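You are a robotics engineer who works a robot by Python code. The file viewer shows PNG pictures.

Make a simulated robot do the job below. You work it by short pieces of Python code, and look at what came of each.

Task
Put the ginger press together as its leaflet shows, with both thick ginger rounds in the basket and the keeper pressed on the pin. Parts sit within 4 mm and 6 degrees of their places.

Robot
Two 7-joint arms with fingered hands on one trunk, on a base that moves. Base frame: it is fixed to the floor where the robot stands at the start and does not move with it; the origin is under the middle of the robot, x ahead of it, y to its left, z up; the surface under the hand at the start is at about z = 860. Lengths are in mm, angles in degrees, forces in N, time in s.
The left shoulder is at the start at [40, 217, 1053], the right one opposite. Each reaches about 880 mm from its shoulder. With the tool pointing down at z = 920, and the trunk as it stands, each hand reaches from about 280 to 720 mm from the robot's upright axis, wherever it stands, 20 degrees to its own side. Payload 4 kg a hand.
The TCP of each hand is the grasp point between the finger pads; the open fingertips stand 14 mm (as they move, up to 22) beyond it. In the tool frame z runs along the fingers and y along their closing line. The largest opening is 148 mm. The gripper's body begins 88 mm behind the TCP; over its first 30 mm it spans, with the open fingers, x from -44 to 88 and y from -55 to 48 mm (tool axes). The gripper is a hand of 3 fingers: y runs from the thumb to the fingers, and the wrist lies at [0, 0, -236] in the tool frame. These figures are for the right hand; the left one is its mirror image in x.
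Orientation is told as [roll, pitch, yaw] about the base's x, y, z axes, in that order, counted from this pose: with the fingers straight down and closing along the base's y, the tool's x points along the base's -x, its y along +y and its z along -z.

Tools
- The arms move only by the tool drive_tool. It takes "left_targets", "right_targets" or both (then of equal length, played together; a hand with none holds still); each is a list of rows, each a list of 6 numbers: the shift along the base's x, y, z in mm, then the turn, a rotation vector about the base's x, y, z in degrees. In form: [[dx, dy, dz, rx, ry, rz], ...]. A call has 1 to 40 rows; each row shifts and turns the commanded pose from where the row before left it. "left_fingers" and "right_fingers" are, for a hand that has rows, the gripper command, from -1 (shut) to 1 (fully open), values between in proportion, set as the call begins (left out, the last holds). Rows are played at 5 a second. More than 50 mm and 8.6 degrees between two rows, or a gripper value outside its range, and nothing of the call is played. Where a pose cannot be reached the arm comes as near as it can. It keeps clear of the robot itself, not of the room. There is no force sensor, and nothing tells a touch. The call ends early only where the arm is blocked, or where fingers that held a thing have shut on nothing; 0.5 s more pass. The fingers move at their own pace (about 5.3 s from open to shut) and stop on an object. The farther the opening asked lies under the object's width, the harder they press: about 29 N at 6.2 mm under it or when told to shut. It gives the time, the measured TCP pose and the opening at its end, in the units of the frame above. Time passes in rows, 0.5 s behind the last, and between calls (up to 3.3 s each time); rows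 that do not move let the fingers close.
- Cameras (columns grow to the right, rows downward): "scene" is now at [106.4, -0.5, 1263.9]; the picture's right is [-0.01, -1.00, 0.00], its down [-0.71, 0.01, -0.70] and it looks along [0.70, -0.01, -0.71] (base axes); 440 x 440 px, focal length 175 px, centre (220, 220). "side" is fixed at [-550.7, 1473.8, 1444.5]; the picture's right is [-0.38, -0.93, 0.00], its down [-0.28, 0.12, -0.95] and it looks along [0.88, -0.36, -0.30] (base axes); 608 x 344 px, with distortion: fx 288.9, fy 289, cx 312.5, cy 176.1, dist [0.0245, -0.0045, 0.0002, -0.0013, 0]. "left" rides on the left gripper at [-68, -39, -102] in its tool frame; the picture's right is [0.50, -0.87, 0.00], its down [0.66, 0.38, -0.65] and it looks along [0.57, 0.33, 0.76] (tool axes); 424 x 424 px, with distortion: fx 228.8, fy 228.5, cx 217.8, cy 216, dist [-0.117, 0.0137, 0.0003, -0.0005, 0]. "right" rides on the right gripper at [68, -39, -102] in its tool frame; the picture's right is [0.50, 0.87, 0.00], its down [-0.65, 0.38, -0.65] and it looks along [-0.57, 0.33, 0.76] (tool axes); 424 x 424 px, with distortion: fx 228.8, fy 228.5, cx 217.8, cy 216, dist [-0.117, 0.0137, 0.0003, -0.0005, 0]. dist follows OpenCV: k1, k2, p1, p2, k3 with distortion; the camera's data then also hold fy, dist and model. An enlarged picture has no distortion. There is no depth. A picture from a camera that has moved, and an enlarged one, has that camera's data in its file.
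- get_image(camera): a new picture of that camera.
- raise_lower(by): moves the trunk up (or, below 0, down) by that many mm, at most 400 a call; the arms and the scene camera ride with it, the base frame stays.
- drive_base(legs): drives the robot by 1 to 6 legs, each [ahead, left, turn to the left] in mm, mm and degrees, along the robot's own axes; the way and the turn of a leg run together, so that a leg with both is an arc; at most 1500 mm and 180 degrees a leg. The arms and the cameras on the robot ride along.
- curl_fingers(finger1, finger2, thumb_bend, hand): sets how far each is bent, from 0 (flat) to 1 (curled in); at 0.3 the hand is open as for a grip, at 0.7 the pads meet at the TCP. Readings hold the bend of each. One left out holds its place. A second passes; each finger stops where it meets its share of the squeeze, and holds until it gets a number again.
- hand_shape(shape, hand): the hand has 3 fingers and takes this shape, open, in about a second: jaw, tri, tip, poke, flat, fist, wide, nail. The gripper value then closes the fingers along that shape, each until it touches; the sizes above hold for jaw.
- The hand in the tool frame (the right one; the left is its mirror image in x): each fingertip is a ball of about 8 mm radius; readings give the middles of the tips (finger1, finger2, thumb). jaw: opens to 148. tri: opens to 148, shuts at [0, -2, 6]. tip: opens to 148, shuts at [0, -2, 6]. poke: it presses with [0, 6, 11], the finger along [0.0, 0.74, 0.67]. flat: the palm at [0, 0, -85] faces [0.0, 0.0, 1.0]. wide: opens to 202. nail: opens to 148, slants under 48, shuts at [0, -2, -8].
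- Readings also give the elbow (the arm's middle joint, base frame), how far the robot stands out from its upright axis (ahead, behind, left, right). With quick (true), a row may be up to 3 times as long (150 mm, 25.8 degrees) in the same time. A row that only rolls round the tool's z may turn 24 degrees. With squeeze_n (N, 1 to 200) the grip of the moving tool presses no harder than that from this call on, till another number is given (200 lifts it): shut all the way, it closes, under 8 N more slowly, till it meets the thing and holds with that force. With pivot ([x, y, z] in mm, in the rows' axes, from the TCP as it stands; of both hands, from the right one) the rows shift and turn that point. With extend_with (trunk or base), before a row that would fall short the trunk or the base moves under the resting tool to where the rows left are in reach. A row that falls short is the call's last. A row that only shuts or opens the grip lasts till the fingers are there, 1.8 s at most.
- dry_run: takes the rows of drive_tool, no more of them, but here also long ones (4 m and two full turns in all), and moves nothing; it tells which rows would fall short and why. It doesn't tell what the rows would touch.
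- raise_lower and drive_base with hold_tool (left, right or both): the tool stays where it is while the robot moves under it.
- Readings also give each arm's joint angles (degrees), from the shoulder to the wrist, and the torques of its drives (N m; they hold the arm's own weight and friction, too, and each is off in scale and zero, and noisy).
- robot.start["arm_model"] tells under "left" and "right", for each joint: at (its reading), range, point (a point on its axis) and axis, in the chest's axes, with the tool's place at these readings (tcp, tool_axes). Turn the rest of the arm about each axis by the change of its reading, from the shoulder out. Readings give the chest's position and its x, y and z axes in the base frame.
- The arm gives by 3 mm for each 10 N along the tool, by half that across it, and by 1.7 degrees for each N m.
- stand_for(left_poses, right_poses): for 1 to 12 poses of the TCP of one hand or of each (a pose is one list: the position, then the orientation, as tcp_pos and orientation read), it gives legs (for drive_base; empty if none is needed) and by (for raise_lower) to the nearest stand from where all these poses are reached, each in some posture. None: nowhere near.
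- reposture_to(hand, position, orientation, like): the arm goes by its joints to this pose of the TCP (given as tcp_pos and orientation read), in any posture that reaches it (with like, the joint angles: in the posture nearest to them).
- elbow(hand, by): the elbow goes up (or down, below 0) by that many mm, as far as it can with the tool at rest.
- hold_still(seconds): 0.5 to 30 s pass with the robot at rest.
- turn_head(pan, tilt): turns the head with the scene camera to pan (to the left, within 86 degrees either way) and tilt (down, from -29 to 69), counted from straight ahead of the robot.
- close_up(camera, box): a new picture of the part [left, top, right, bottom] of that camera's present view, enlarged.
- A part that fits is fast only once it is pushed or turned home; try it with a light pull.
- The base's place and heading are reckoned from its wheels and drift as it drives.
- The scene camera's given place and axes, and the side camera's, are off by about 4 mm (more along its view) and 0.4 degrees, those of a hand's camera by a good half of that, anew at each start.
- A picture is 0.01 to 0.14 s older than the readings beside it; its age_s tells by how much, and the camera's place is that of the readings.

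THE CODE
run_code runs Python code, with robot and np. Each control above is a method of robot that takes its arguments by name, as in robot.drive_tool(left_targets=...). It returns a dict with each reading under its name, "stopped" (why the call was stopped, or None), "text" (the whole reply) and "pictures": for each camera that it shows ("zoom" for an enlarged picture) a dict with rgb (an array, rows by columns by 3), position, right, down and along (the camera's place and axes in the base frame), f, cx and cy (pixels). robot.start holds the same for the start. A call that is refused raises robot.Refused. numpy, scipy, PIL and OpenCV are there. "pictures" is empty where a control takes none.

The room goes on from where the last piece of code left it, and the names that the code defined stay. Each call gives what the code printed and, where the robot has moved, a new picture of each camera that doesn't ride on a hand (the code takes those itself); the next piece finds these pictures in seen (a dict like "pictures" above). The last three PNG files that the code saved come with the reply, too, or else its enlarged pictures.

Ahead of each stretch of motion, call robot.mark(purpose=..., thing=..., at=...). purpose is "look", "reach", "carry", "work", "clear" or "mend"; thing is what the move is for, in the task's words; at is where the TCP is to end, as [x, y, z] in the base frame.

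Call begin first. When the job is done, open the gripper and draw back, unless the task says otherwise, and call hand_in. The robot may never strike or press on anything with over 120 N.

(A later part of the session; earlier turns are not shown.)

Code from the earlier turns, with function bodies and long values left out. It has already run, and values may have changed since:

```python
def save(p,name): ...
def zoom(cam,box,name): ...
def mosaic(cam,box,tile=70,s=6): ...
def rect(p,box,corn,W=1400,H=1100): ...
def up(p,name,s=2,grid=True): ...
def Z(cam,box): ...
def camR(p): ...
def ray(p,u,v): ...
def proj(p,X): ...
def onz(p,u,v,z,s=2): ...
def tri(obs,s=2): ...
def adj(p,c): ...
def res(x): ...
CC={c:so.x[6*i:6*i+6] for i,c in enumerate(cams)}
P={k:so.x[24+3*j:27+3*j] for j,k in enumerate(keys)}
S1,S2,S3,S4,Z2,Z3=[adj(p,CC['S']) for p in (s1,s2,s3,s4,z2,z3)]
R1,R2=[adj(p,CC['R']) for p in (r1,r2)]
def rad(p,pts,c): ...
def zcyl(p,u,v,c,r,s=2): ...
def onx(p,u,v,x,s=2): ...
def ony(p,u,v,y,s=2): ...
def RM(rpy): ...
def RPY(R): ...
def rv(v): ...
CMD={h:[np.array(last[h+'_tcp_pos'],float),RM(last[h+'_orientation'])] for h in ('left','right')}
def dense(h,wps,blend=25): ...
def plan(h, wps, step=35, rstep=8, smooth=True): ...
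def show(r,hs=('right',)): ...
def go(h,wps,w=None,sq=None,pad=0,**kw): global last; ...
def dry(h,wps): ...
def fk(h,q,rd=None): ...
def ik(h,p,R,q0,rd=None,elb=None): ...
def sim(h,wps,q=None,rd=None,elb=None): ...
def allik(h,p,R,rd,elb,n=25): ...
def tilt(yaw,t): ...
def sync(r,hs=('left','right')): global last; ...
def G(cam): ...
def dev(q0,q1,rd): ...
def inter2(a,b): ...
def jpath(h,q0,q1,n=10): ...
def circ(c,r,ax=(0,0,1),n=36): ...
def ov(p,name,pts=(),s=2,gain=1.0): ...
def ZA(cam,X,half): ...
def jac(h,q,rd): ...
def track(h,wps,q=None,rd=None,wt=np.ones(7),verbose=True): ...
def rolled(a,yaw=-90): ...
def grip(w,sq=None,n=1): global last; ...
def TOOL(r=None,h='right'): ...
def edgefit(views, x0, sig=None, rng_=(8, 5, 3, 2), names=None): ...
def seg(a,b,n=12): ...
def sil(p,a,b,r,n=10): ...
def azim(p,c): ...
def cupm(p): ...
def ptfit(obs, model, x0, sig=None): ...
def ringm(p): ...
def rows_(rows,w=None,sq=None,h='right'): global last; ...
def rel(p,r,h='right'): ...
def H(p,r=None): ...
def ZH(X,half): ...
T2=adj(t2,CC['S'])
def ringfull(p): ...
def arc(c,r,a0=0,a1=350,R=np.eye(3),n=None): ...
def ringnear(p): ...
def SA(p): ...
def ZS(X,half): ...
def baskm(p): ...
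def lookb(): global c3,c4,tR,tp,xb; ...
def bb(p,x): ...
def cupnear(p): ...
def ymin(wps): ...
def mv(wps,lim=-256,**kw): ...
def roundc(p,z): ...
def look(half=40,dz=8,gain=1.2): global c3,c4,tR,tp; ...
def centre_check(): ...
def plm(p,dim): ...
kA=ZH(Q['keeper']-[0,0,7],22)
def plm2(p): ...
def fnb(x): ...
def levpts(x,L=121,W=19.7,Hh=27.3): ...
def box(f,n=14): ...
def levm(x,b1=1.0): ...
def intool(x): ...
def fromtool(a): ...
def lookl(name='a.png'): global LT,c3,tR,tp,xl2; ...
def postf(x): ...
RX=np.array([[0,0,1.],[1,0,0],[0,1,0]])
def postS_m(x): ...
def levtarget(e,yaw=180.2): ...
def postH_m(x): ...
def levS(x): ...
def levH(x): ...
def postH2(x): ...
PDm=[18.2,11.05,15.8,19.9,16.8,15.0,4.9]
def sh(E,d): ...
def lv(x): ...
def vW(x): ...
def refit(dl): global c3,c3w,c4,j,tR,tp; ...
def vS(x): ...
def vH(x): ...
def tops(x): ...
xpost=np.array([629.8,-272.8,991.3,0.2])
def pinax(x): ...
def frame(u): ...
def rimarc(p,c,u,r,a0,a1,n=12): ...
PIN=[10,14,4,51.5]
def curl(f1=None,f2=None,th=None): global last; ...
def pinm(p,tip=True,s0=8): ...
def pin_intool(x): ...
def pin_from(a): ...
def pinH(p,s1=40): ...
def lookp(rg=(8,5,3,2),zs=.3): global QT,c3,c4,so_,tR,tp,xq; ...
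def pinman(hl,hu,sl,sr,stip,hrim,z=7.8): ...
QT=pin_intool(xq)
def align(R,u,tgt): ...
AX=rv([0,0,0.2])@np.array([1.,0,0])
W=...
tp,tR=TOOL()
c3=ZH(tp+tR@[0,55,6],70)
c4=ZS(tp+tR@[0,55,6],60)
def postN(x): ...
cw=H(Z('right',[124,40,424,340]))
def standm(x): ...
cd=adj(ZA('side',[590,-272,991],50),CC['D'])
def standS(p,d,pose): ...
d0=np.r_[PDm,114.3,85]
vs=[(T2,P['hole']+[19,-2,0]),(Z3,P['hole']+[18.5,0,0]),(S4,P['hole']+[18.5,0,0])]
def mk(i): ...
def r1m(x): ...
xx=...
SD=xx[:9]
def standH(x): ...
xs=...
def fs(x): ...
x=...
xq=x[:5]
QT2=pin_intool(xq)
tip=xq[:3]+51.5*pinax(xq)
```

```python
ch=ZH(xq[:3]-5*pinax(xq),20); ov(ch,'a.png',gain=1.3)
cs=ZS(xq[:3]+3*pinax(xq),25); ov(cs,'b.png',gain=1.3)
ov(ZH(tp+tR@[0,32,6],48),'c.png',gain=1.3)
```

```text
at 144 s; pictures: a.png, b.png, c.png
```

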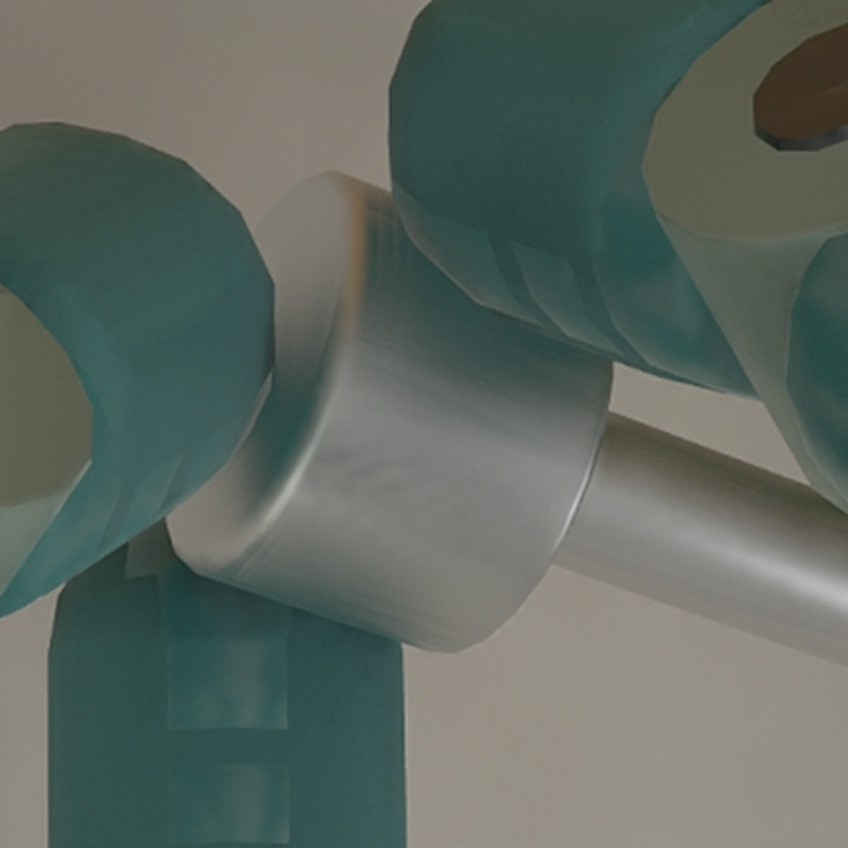

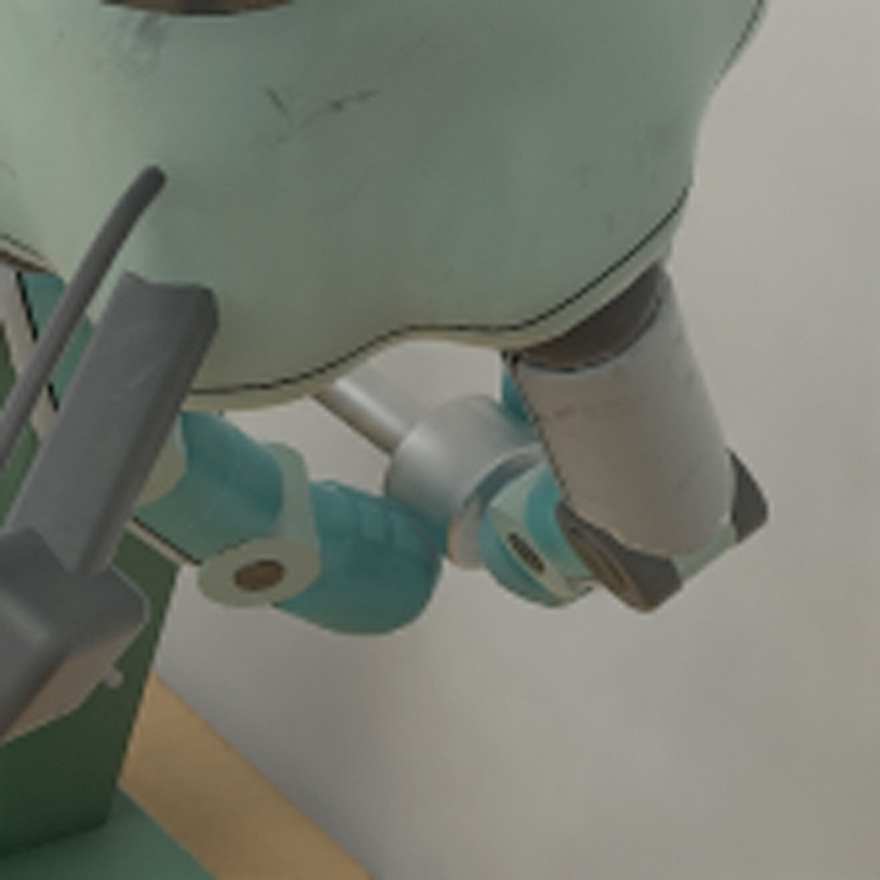

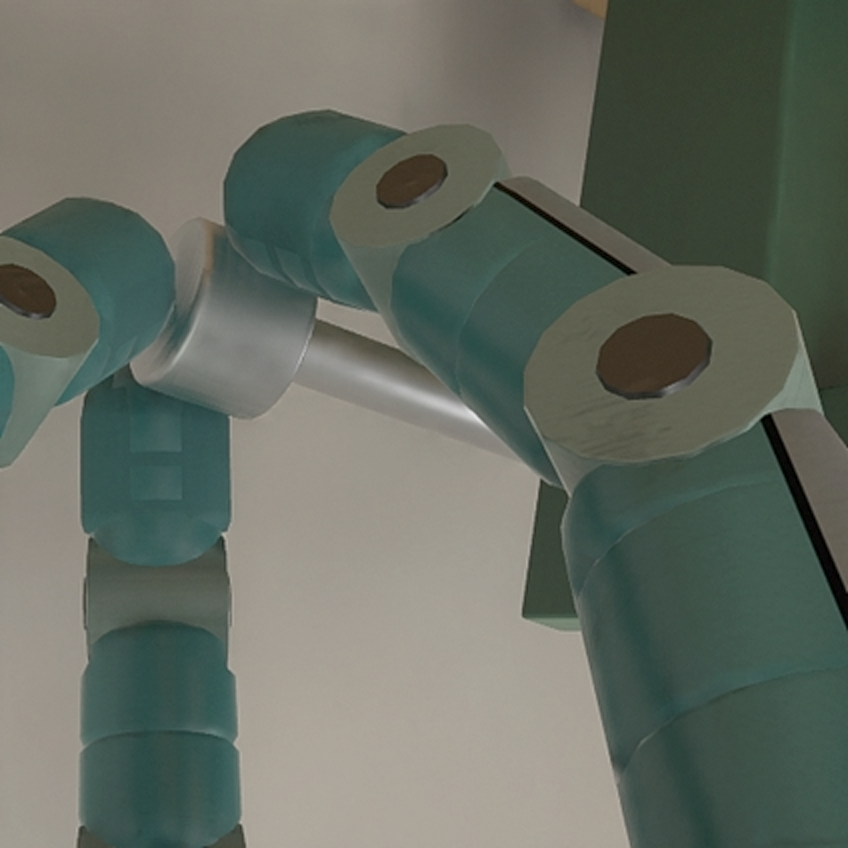

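```python
def about(pt,rot,shift):
    # pt in measured coordinates; returns commanded pose
    R=rv(rot); a=tp-pt; return CMD['right'][0]+R@a-a+np.array(shift,float),R@CMD['right'][1]
QT=QT2
robot.mark(purpose='work',thing='pin',at=[598,-272,997])
p1,Rn=about(tip,[0,-1.8,-1.2],[3,-0.1,1.9])
mv([(p1,Rn,1.5),(p1+[9.3,0,0],Rn,2)])
def chk(rg=(5,3,2)):
    global tp,tR,c3,c4,xq,xs
    tp0=tp; tp,tR=TOOL(); c3=ZH(tp+tR@[0,32,6],48); c4=ZS([600,-250,985],75)
    ov(c3,'a.png',[np.vstack(pinm(c3)(pin_from(QT)))],gain=1.3); ov(c4,'b.png',gain=1.3)
chk()
```

```text
t 146.3 stopped None
right tcp [551.1, -272.5, 996.5] [7.3, -34.8, -93.0] cmd [ 550.49 -268.29  997.02] [  7.41 -34.9  -93.18] w 8.0 bend [0.63, 0.64, 0.7]
  tips [[16.4, 6.6, 10.7], [-15.2, 7.1, 8.4], [-0.4, -8.7, 5.8]] 
  q [109.4, 71.2, -122.5, 90.2, 97.6, -108.3, 68.6] tq [13.07, -5.5, 5.68, -0.64, -0.52, -0.32, -0.17] elbow [274.9, -238.4, 1255.9]
  chest [-13.9, 265.4, 1222.7]
  meas-cmd [ 0.61 -4.21 -0.52] pred min y -244.0 pred q [ 107.   71. -120.   90.   98. -109.   69.]
at 146 s; pictures: scene, side, a.png, b.png
```

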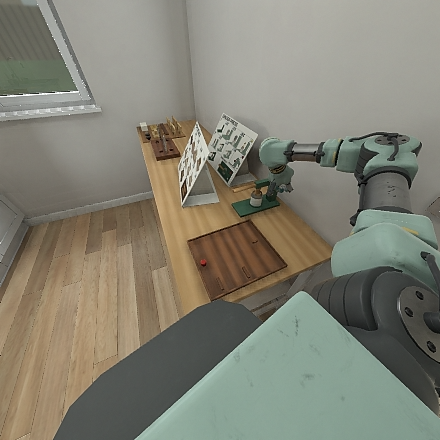

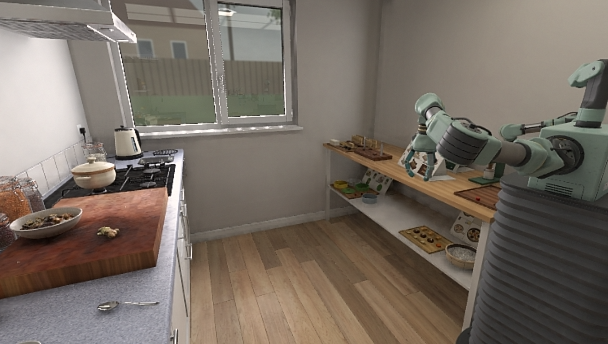

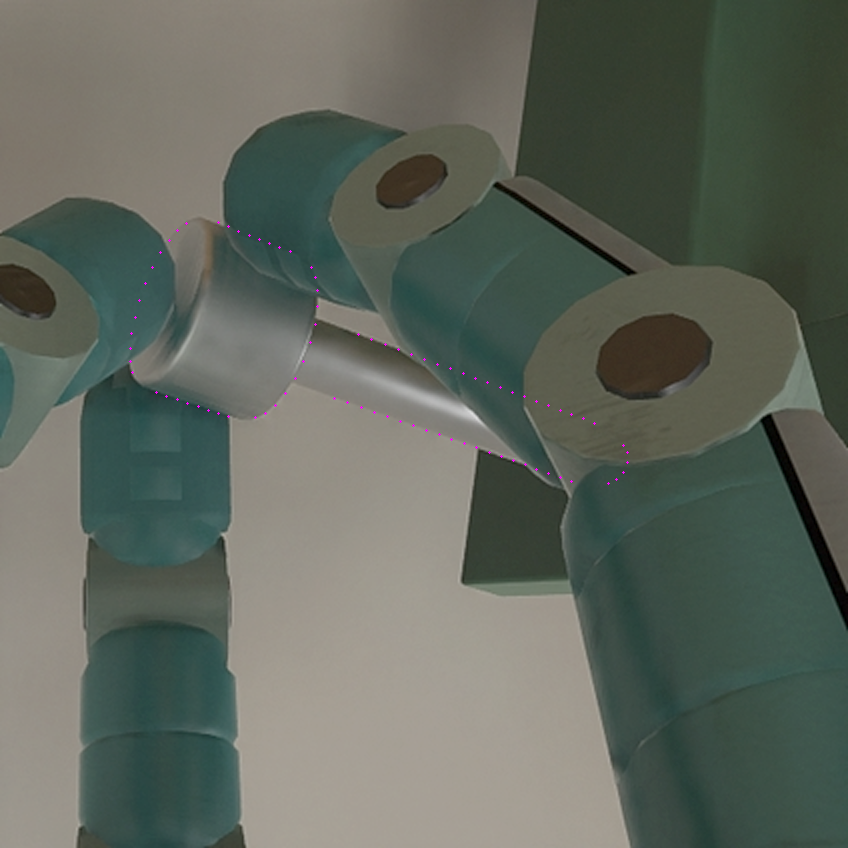

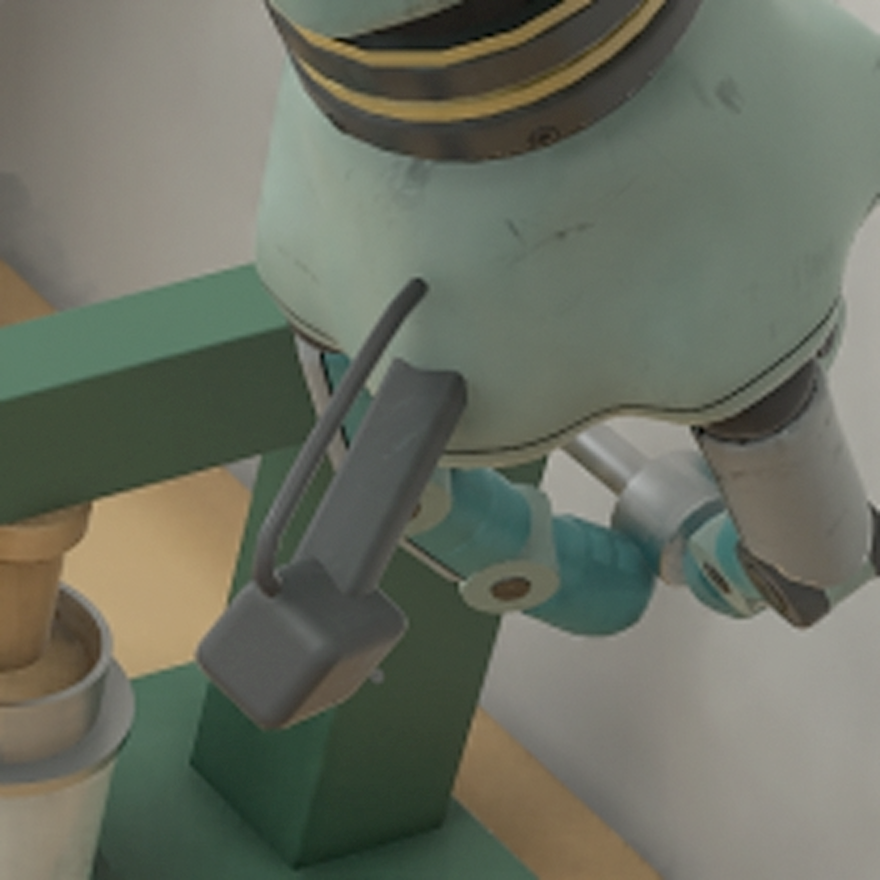

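```python
rows_([(2,0,0)]*3+[(3,0,0)]*3); chk()
def poseH(x0):
    global cw
    cw=H(Z('right',[124,40,424,340]))
    def m(x): E=standH(x); return E[:7]
    return edgefit([(cw,m)],x0,sig=[1.5,1.5,1.5,.2,.2,.2],rng_=(4,3,2),names=['c.png'])
xs=poseH(xs); xq=pin_from(QT); print('hole-head',xs[:3]-xq[:3],xq[3:])
```

```text
t 148.2 stopped None
right tcp [566.1, -269.4, 995.9] [7.3, -34.8, -93.0] cmd [ 565.49 -268.29  997.02] [  7.41 -34.9  -93.18] w 8.0 bend [0.63, 0.64, 0.7]
  tips [[16.4, 6.6, 10.7], [-15.2, 7.1, 8.4], [-0.4, -8.7, 5.8]] 
  q [108.0, 68.9, -121.8, 86.4, 97.6, -106.5, 66.5] tq [13.81, -5.49, 5.84, -0.68, -0.47, -0.42, -0.13] elbow [282.9, -230.2, 1255.6]
  chest [-13.9, 265.3, 1222.8]
fit [ 632.   -274.13  989.55    0.03    0.43    0.23] med res 0.22 n 111
hole-head [50.6  -0.88  0.21] [0.65 0.13]
at 148 s; pictures: scene, side, a.png, b.png, c.png
```

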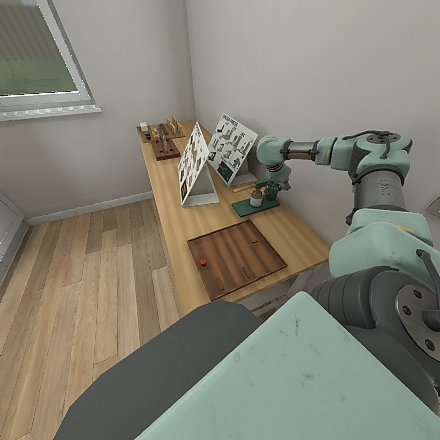

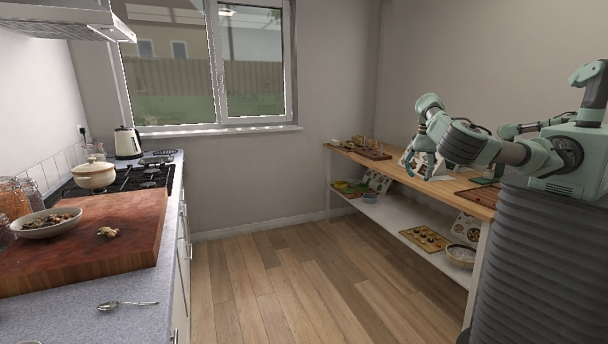

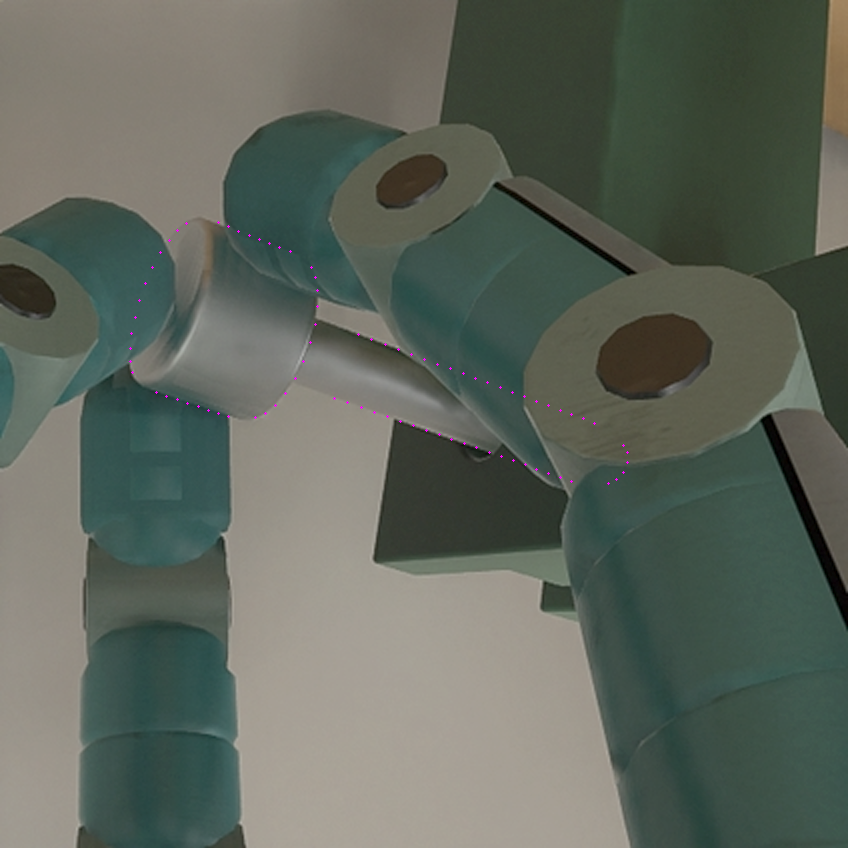

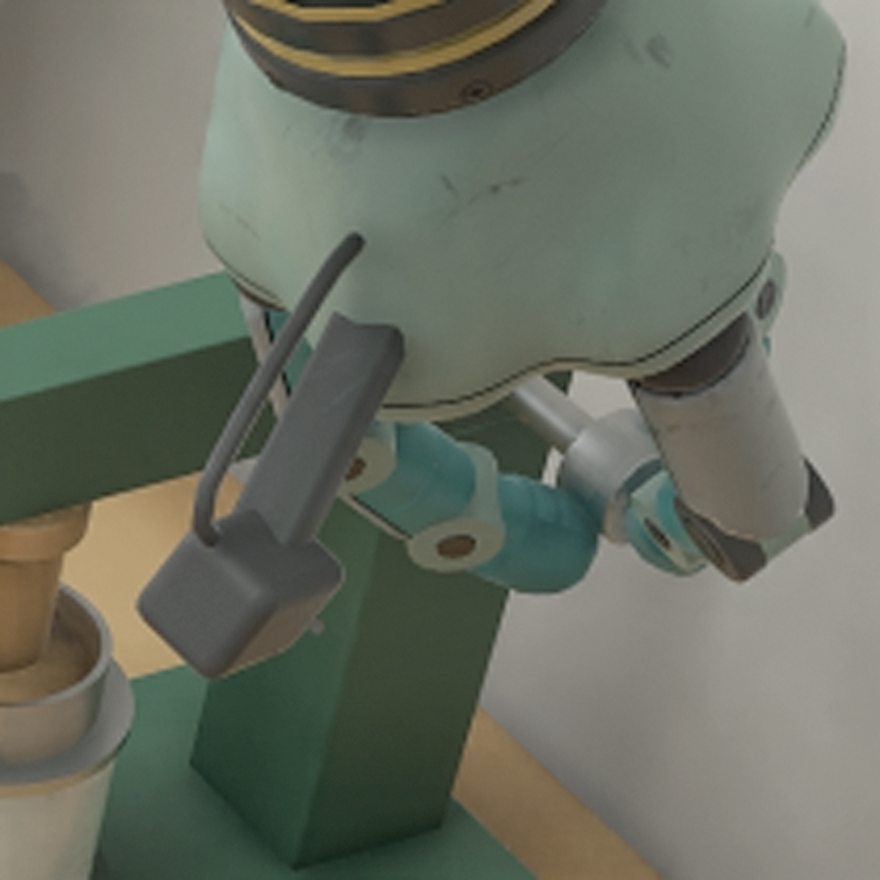

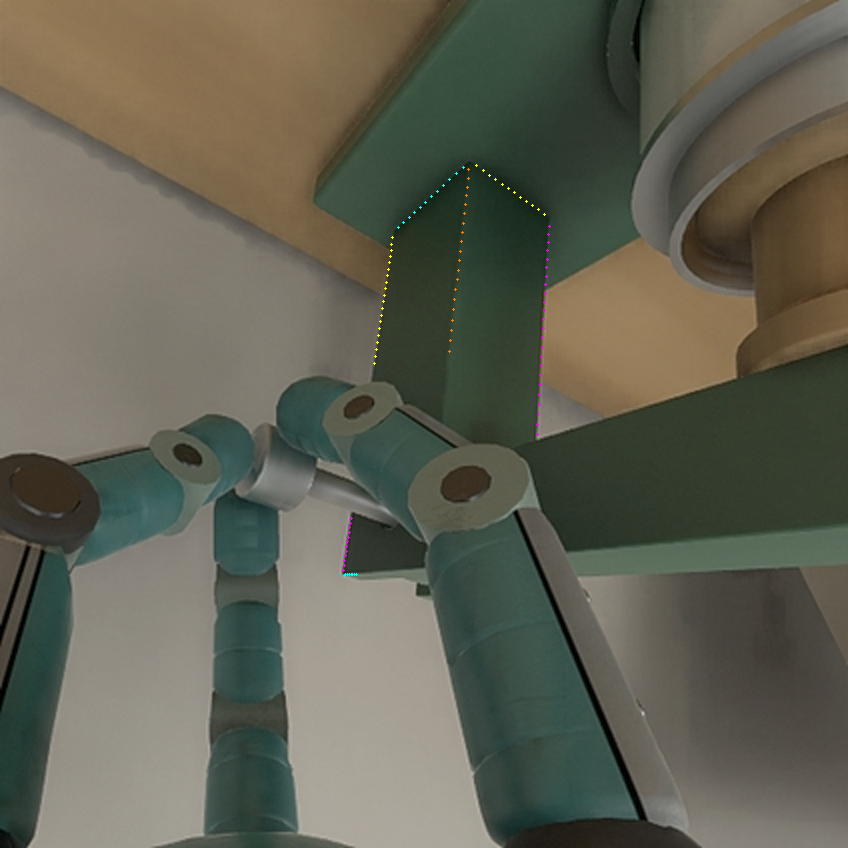

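```python
rows_([(3,-0.3,0.2),(3,-0.3,0.1),(2.5,0,0),(2,0,0),(2,0,0),(2,0,0)]); chk()
xs=poseH(xs); xq=pin_from(QT); print('hole-head',xs[:3]-xq[:3],xq[3:])
```

```text
t 149.6 stopped None
right tcp [580.5, -271.1, 998.0] [7.3, -34.8, -93.0] cmd [ 579.99 -268.89  997.32] [  7.41 -34.9  -93.18] w 7.2 bend [0.63, 0.64, 0.7]
  tips [[16.4, 6.6, 10.7], [-15.2, 7.1, 8.4], [-0.4, -8.7, 5.8]] 
  q [106.8, 66.8, -121.0, 82.3, 97.6, -104.9, 64.0] tq [13.63, -4.95, 5.7, -0.97, -0.57, -0.29, -0.15] elbow [294.0, -223.4, 1256.7]
  chest [-13.7, 265.5, 1222.8]
fit [ 631.97 -274.86  990.52    0.06    0.45    0.22] med res 0.24 n 109
hole-head [36.16  0.09 -0.92] [0.65 0.13]
at 150 s; pictures: scene, side, a.png, b.png, c.png
```

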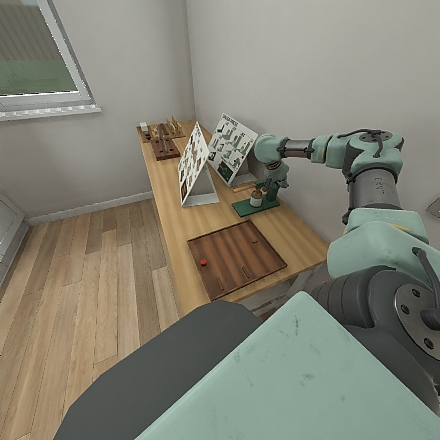

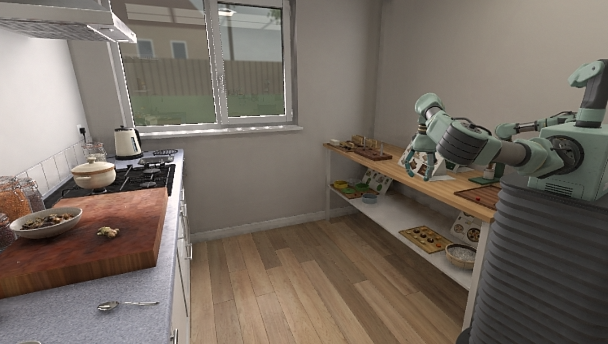

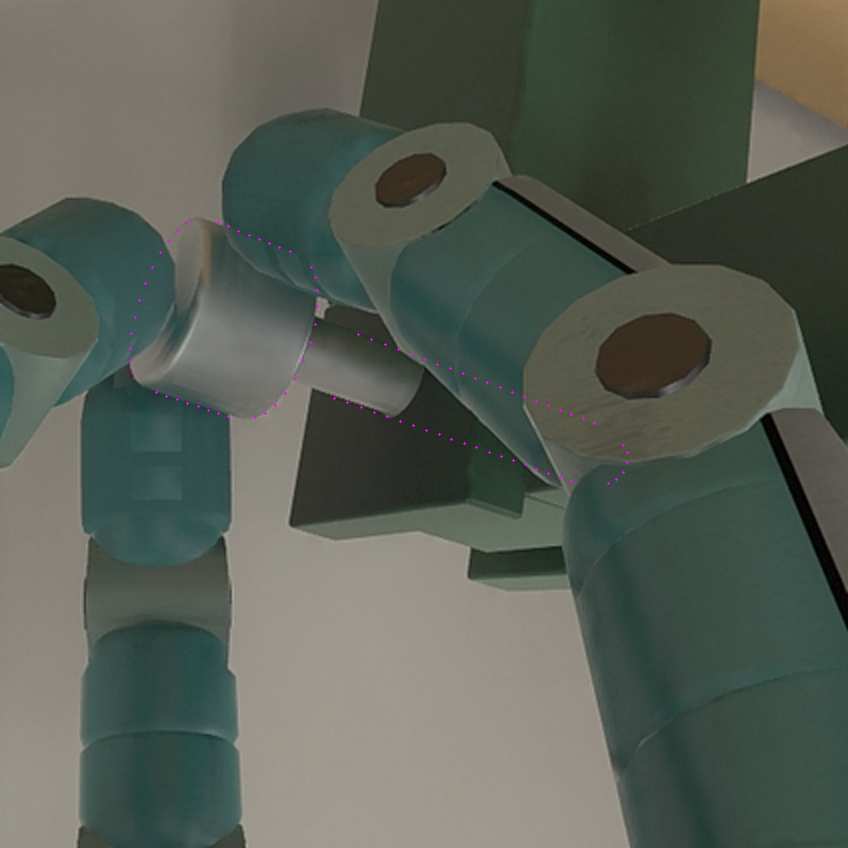

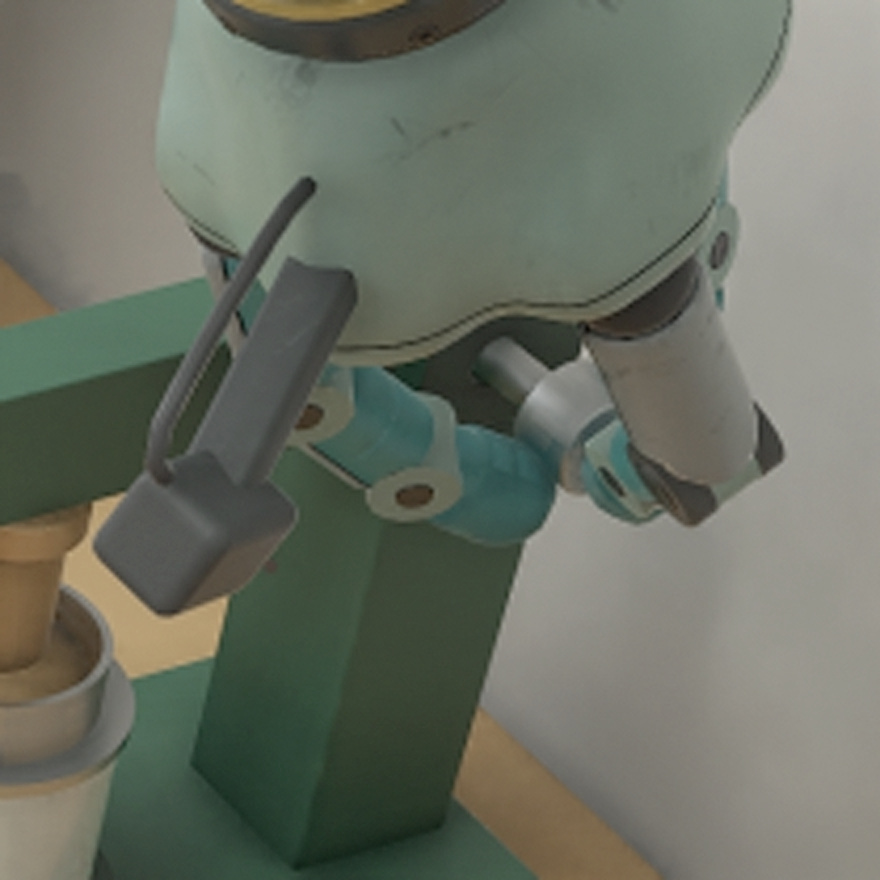

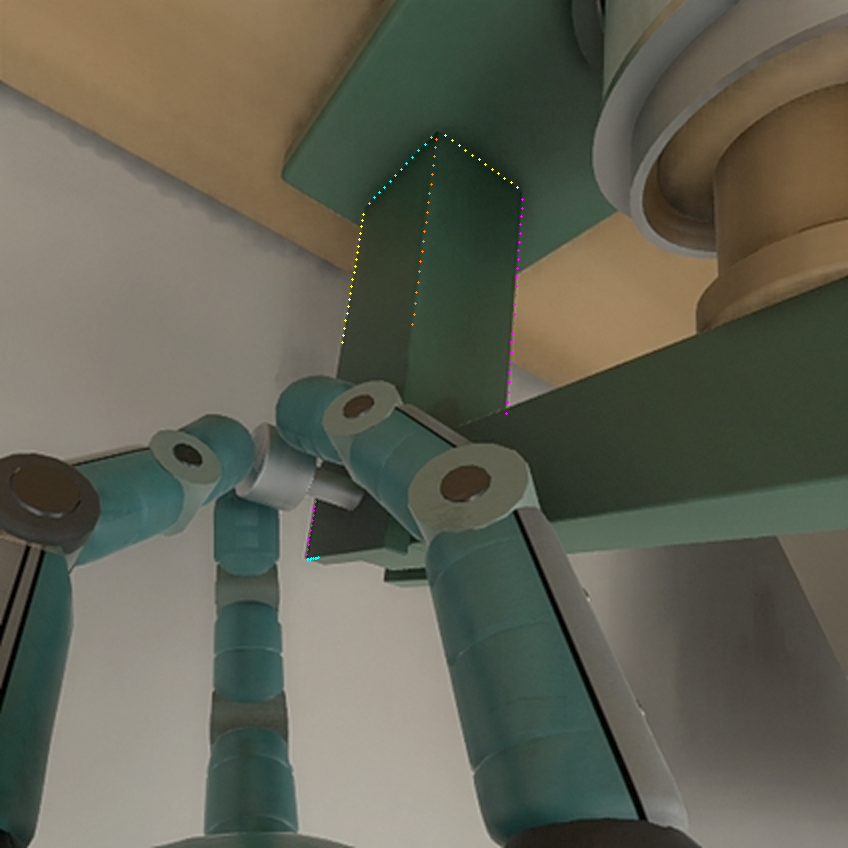

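```python
curl(0.615,0.615,0.68)
c,Rc=CMD['right']; Rl=rv(6*Rc[:,0]*-1)@Rc
print('tool z before/after',Rc[:,2],Rl[:,2])
assert Rl[0,2]>Rc[0,2]
mv([(c+[-17,0,0]+Rc[:,2]*1.5,Rl,5)],rstep=2)
curl(0.7,0.7,0.69)
chk()
```

```text
t 150.9 None bend [0.61, 0.61, 0.68] tips [[22.1, 11.9, 6.9], [-21.6, 12.2, 5.9], [0.3, -12.4, 6.0]] w 17.8
tool z before/after [ 0.1  -0.57 -0.81] [ 0.2  -0.57 -0.8 ]
t 152.2 stopped None
right tcp [563.1, -271.6, 996.1] [13.6, -35.1, -93.3] cmd [ 563.14 -269.75  996.1 ] [ 13.41 -34.9  -93.18] w 17.8 bend [0.61, 0.61, 0.68]
  tips [[21.8, 12.2, 6.6], [-21.6, 12.2, 5.9], [0.3, -12.4, 6.0]] 
  q [108.0, 73.4, -120.6, 93.1, 90.0, -103.2, 67.2] tq [12.31, -4.57, 6.1, -0.15, -0.58, -0.21, -0.18] elbow [265.1, -247.4, 1247.2]
  chest [-14.3, 265.2, 1222.8]
  meas-cmd [-0.04 -1.85 -0.  ] pred min y -245.0 pred q [ 108.   73. -121.   93.   90. -103.   67.]
t 153.4 None bend [0.69, 0.69, 0.69] tips [[8.1, 4.2, 5.8], [-8.0, 4.1, 6.1], [-0.2, -10.3, 5.9]] w 1.1
at 153 s; pictures: scene, side, a.png, b.png
```

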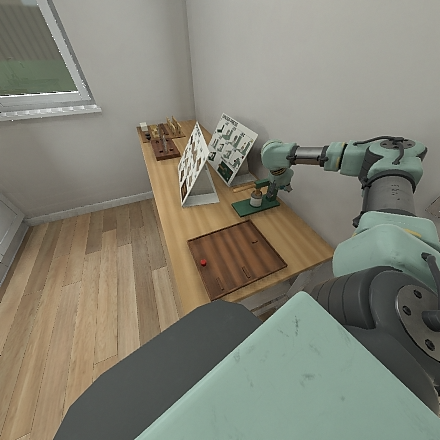

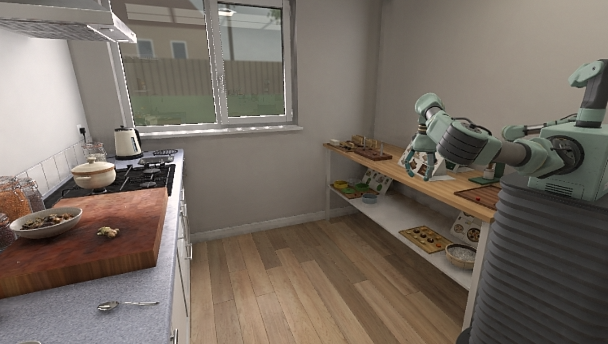

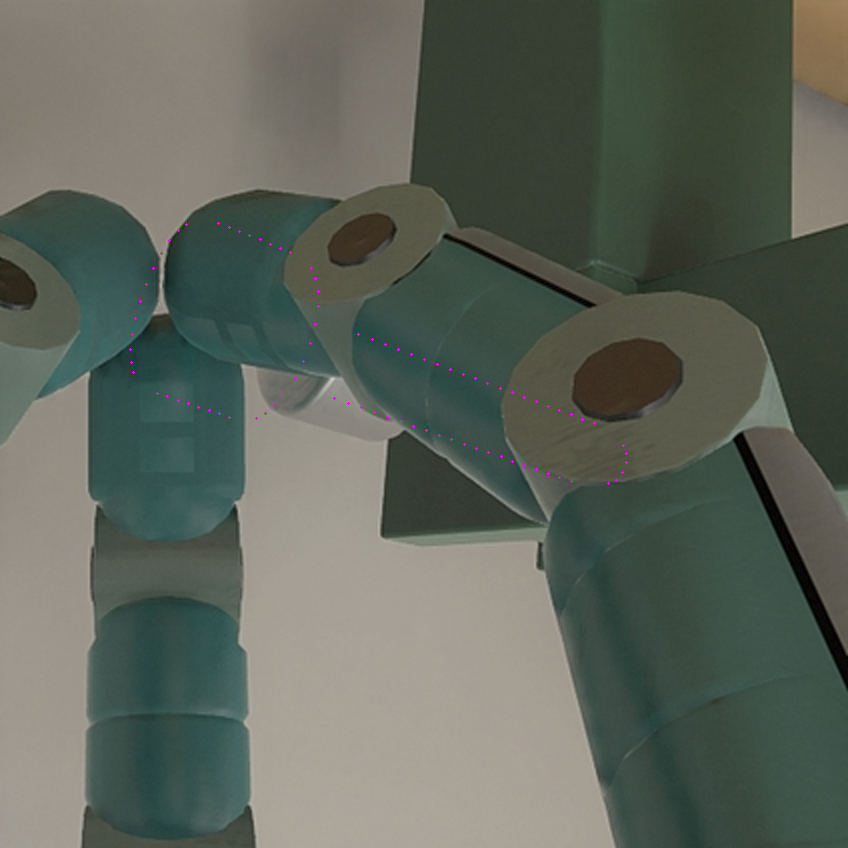

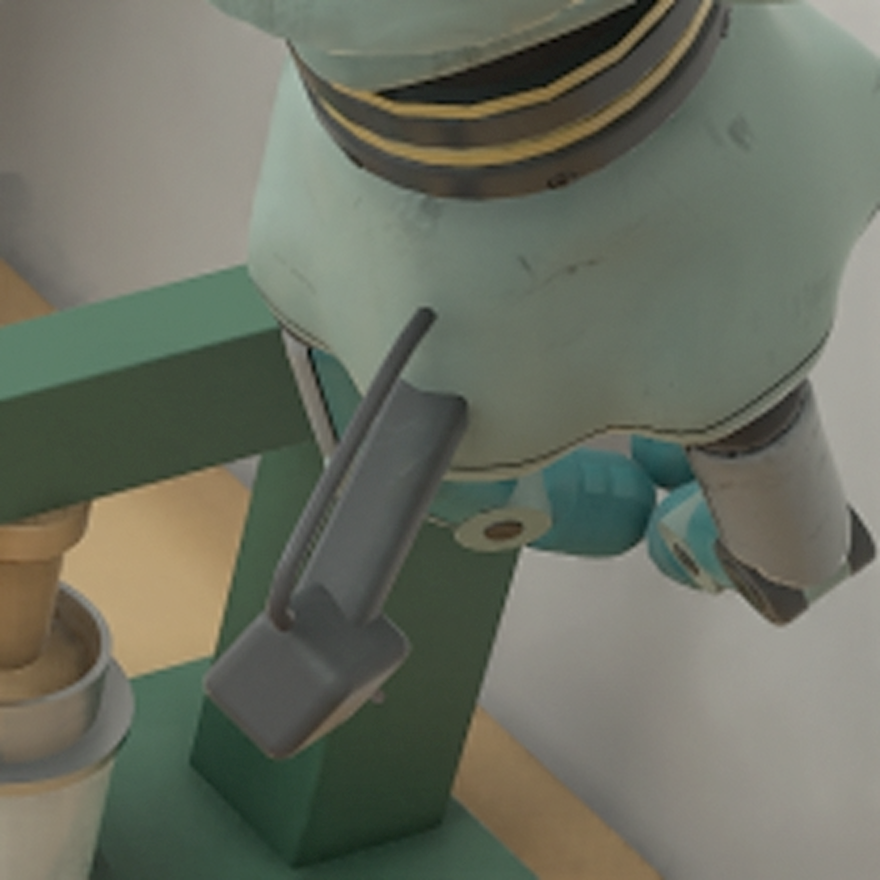

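```python
rows_([(3,0,0)]*5+[(2.5,0,0),(2,0,0),(1.3,0,0)]); chk()
xs=poseH(xs); xh=np.r_[xs[:3]-[SD[0],0,0.7],0.2,0]
ov(c3,'a.png',[np.vstack(pinm(c3)(xh))],gain=1.3)
```

```text
t 155.5 stopped None
right tcp [583.0, -269.8, 996.7] [13.4, -35.0, -93.2] cmd [ 583.94 -269.75  996.1 ] [ 13.41 -34.9  -93.18] w 0.0 bend [0.7, 0.69, 0.69]
  tips [[7.7, 3.7, 5.8], [-8.0, 4.1, 6.1], [-0.2, -10.3, 5.9]] 
  q [106.3, 70.2, -119.7, 87.8, 90.2, -100.6, 64.4] tq [13.63, -5.21, 5.97, -0.47, -0.77, -0.26, -0.09] elbow [277.9, -233.3, 1252.5]
  chest [-14.4, 265.6, 1222.8]
fit [ 631.43 -273.91  990.84    0.13    0.47    0.14] med res 0.24 n 108
at 155 s; pictures: scene, side, b.png, c.png, a.png
```

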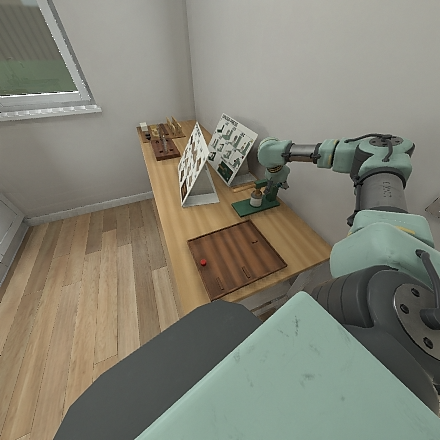

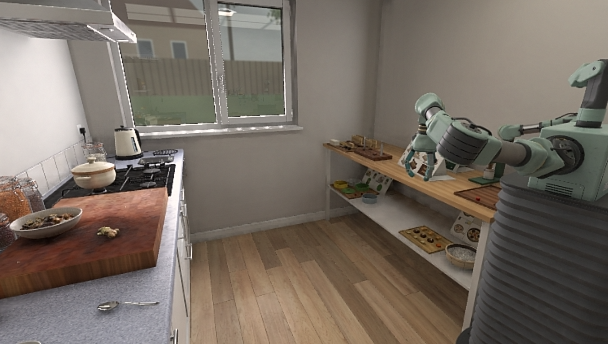

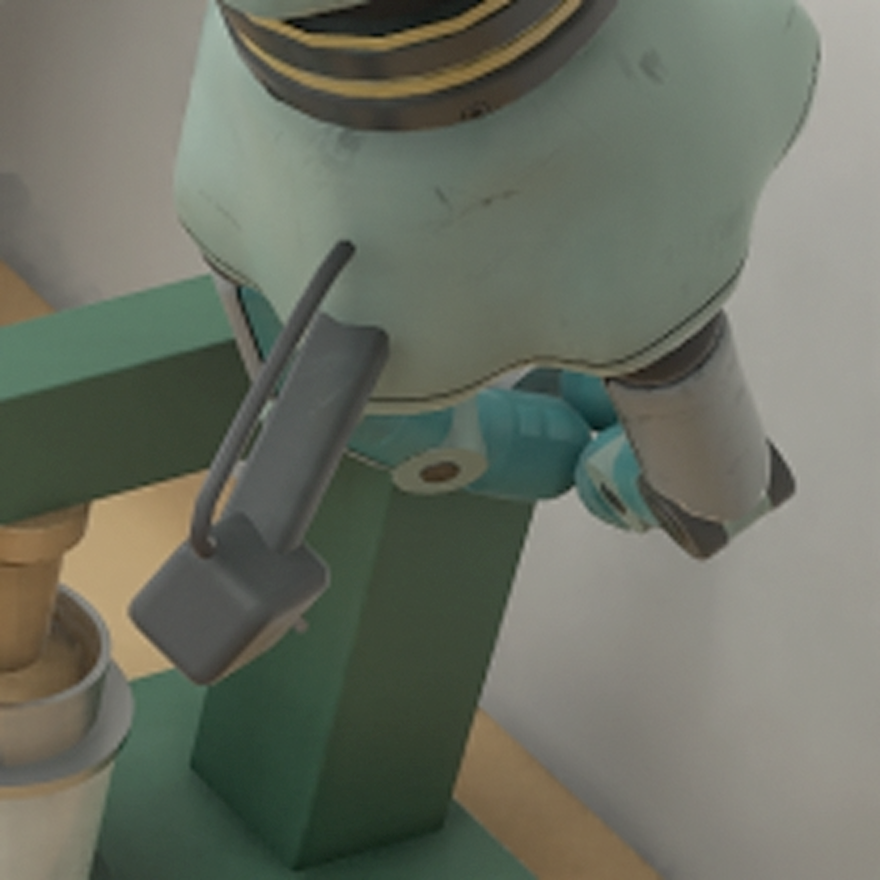

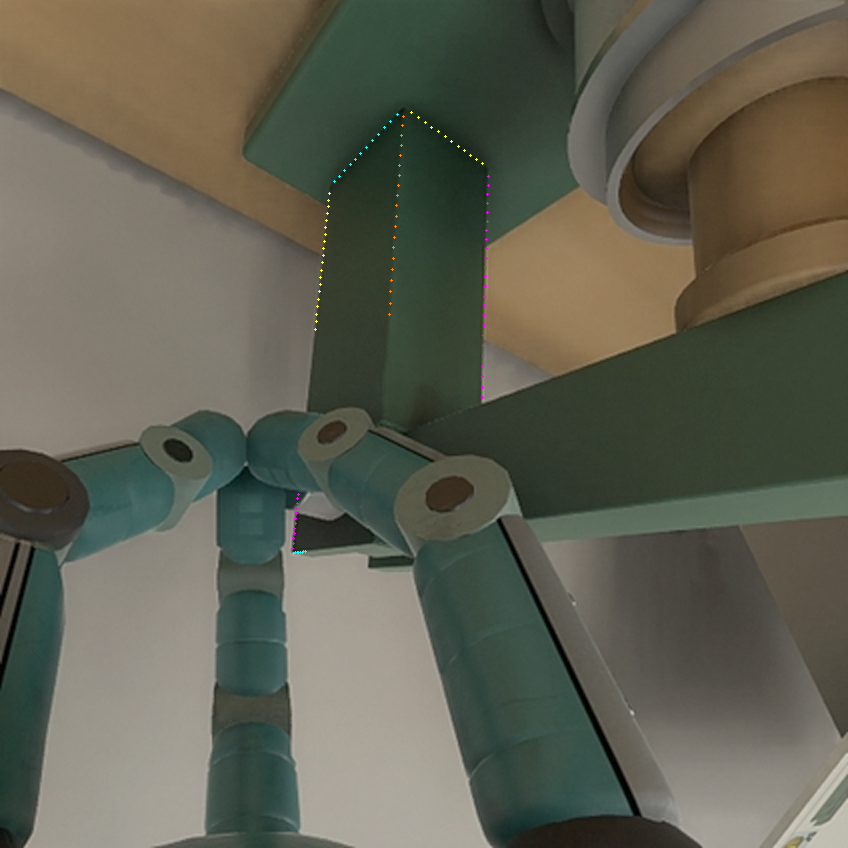

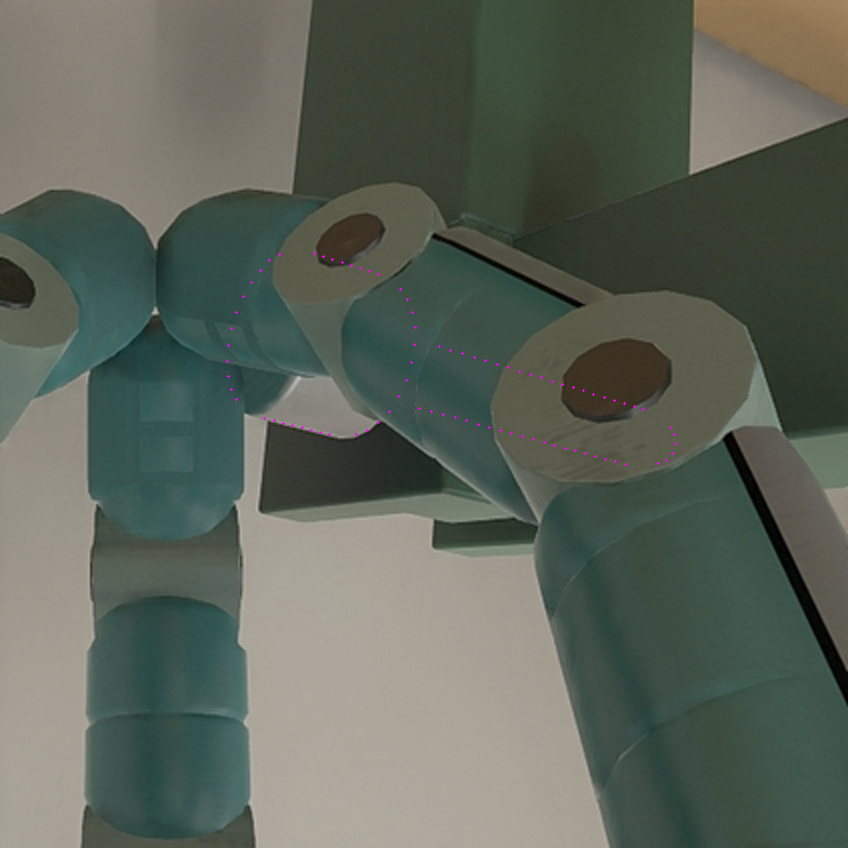

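```python
xpostc=xs[:3]-(tp-CMD['right'][0]); print('post in commanded coords',xpostc)
K0=np.array([416,158.5,882.6])
def pinch_pose(c,psi,t,loc=(0,7.5,9)):
    R=tilt(psi,t); return np.array(c)-R@np.array(loc,float),R
W0=[([568,-262,1005],None,10),([545,-140,1015],rolled(15,-60),30),([470,70,960],[0,0,0],40),([418,149,912],[0,0,15],25)]
print(ymin(W0)[2])
for spot,psi in (([450,100],30),([480,60],30),([500,20],35),([510,20],45)):
    W=W0+[pinch_pose([416,158.5,877],15,0),pinch_pose([420,150,895],15,0),pinch_pose(spot+[881],psi,60),pinch_pose(spot+[878],psi,0)]
    print(spot,psi); print('\n'.join(ymin(W)[2].split('\n')[-3:])); dry('right',W)
ov(kA,'a.png')
```

```text
post in commanded coords [ 632.36 -273.87  990.25]
[ 568. -262. 1005.] [ 14. -35. -93.] q [ 108.   72. -120.   92.   92. -104.   68.] elbow [ 272. -241. 1252.] min y -241
[ 545. -140. 1015.] [ -8. -13. -59.] q [ 111.   65. -117.   91.  123. -111.   42.] elbow [ 303. -214. 1275.] min y -240
[470.  70. 960.] [0. 0. 0.] q [  98.   57. -106.  115.  119.  -95.    8.] elbow [ 346. -175. 1245.] min y -215
[418. 149. 912.] [ 0.  0. 15.] q [  90.   46. -106.  122.  109.  -91.   11.] elbow [ 385. -120. 1217.] min y -170

[450, 100] 30
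[448. 104. 892.] [-60.   0.  30.] q [  95.    4. -144.  112.  119. -123.   48.] elbow [ 427.  129. 1231.] min y -112
[454.  94. 887.] [ 0.  0. 30.] q [  86.   53. -105.  115.  106.  -89.  -18.] elbow [ 360. -158. 1200.] min y -158

every row is in reach
right fingertips at the last pose, as now bent (base frame): [[447.0, 91.0, 881.0], [459.0, 100.0, 881.0], [459.0, 83.0, 881.0]]
[480, 60] 30
[478.  64. 892.] [-60.   0.  30.] q [  94.   13. -143.  112.  113. -125.   43.] elbow [ 433.   74. 1227.] min y -114
[484.  54. 887.] [ 0.  0. 30.] q [  87.   57. -106.  109.  108.  -87.  -29.] elbow [ 346. -175. 1205.] min y -175

every row is in reach
right fingertips at the last pose, as now bent (base frame): [[477.0, 51.0, 881.0], [489.0, 60.0, 881.0], [489.0, 43.0, 881.0]]
[500, 20] 35
[498.  23. 892.] [-60.   0.  35.] q [  93.   22. -143.  115.  102. -129.   39.] elbow [ 430.   14. 1220.] min y -117
[504.  14. 887.] [ 0.  0. 35.] q [  90.   60. -109.  103.  110.  -85.  -44.] elbow [ 334. -189. 1212.] min y -189

every row is in reach
right fingertips at the last pose, as now bent (base frame): [[497.0, 11.0, 881.0], [509.0, 20.0, 881.0], [510.0, 4.0, 881.0]]
[510, 20] 45
[507.  23. 892.] [-60.  -0.  45.] q [  92.   27. -142.  120.   92. -133.   35.] elbow [ 424.  -17. 1210.] min y -118
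[515.  15. 887.] [ 0.  0. 45.] q [  92.   58. -112.  101.  111.  -83.  -56.] elbow [ 342. -181. 1220.] min y -181

every row is in reach
right fingertips at the last pose, as now bent (base frame): [[509.0, 11.0, 881.0], [519.0, 22.0, 881.0], [523.0, 6.0, 881.0]]
at 155 s; pictures: scene, side, a.png
```

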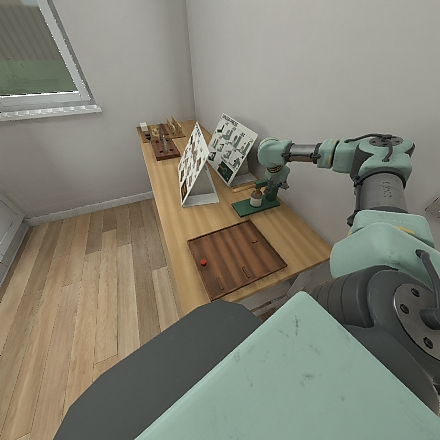

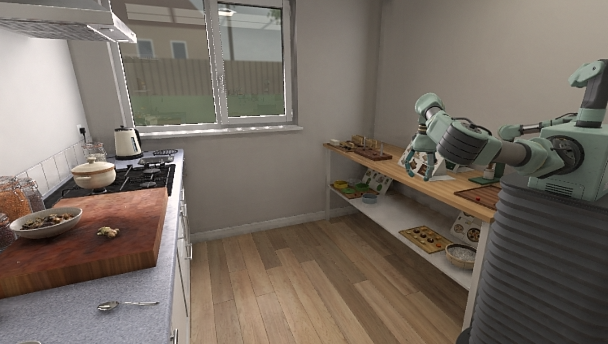

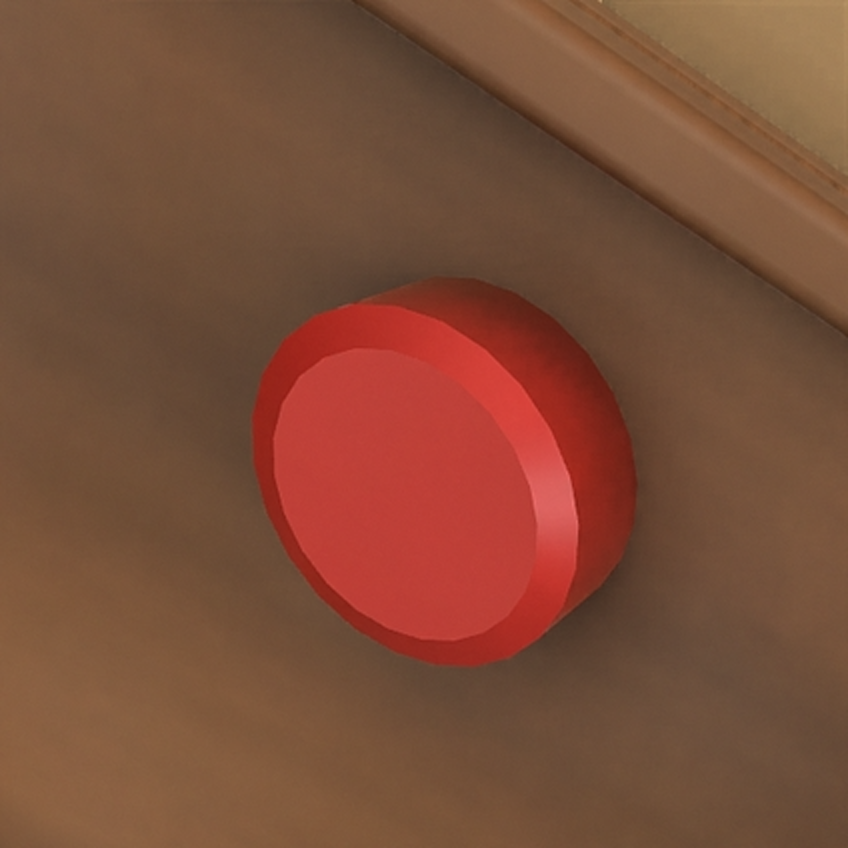

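```python
robot.mark(purpose='reach',thing='keeper',at=[418,149,886])
mv(W0,w=42,sq=10)
tp,tR=TOOL(); c3=ZH(K0-[0,0,6],32); pS=ZS([632,-235,975],70); ov(pS,'b.png',gain=1.4)
KD=[10.1,8.1,1.5,15]
def keepV(p):
    def fn(x):
        r,r2,ch,h=KD if len(x)==3 else x[3:]; c=x[:3]; a=azim(p,c)
        return [arc(c,r2),arc(c-[0,0,ch],r,a-130,a+130),arc(c-[0,0,h],r,a-80,a+80)]
    return fn
ov(c3,'a.png',keepV(c3)(K0)); ov(adj(ZA('side',[630,-230,960],90),CC['D']),'c.png',gain=1.3)
```

```text
t 160.1 stopped None
right tcp [417.4, 147.4, 911.8] [0.1, -0.2, 15.1] cmd [418. 149. 912.] [ 0.  0. 15.] w 41.8 bend [0.59, 0.59, 0.59]
  tips [[24.3, 15.5, 6.3], [-24.8, 13.2, 6.3], [0.6, -28.7, 5.9]] 
  q [91.6, 47.0, -107.0, 123.7, 108.5, -90.7, 11.5] tq [14.84, 0.31, 5.71, 1.21, -0.08, 0.14, -0.17] elbow [382.0, -125.7, 1219.5]
  chest [-15.2, 267.1, 1221.5]
  meas-cmd [-0.6 -1.6 -0.2] pred min y -241.0 pred q [  90.   46. -106.  122.  109.  -91.   11.]
at 160 s; pictures: scene, side, b.png, a.png, c.png
```

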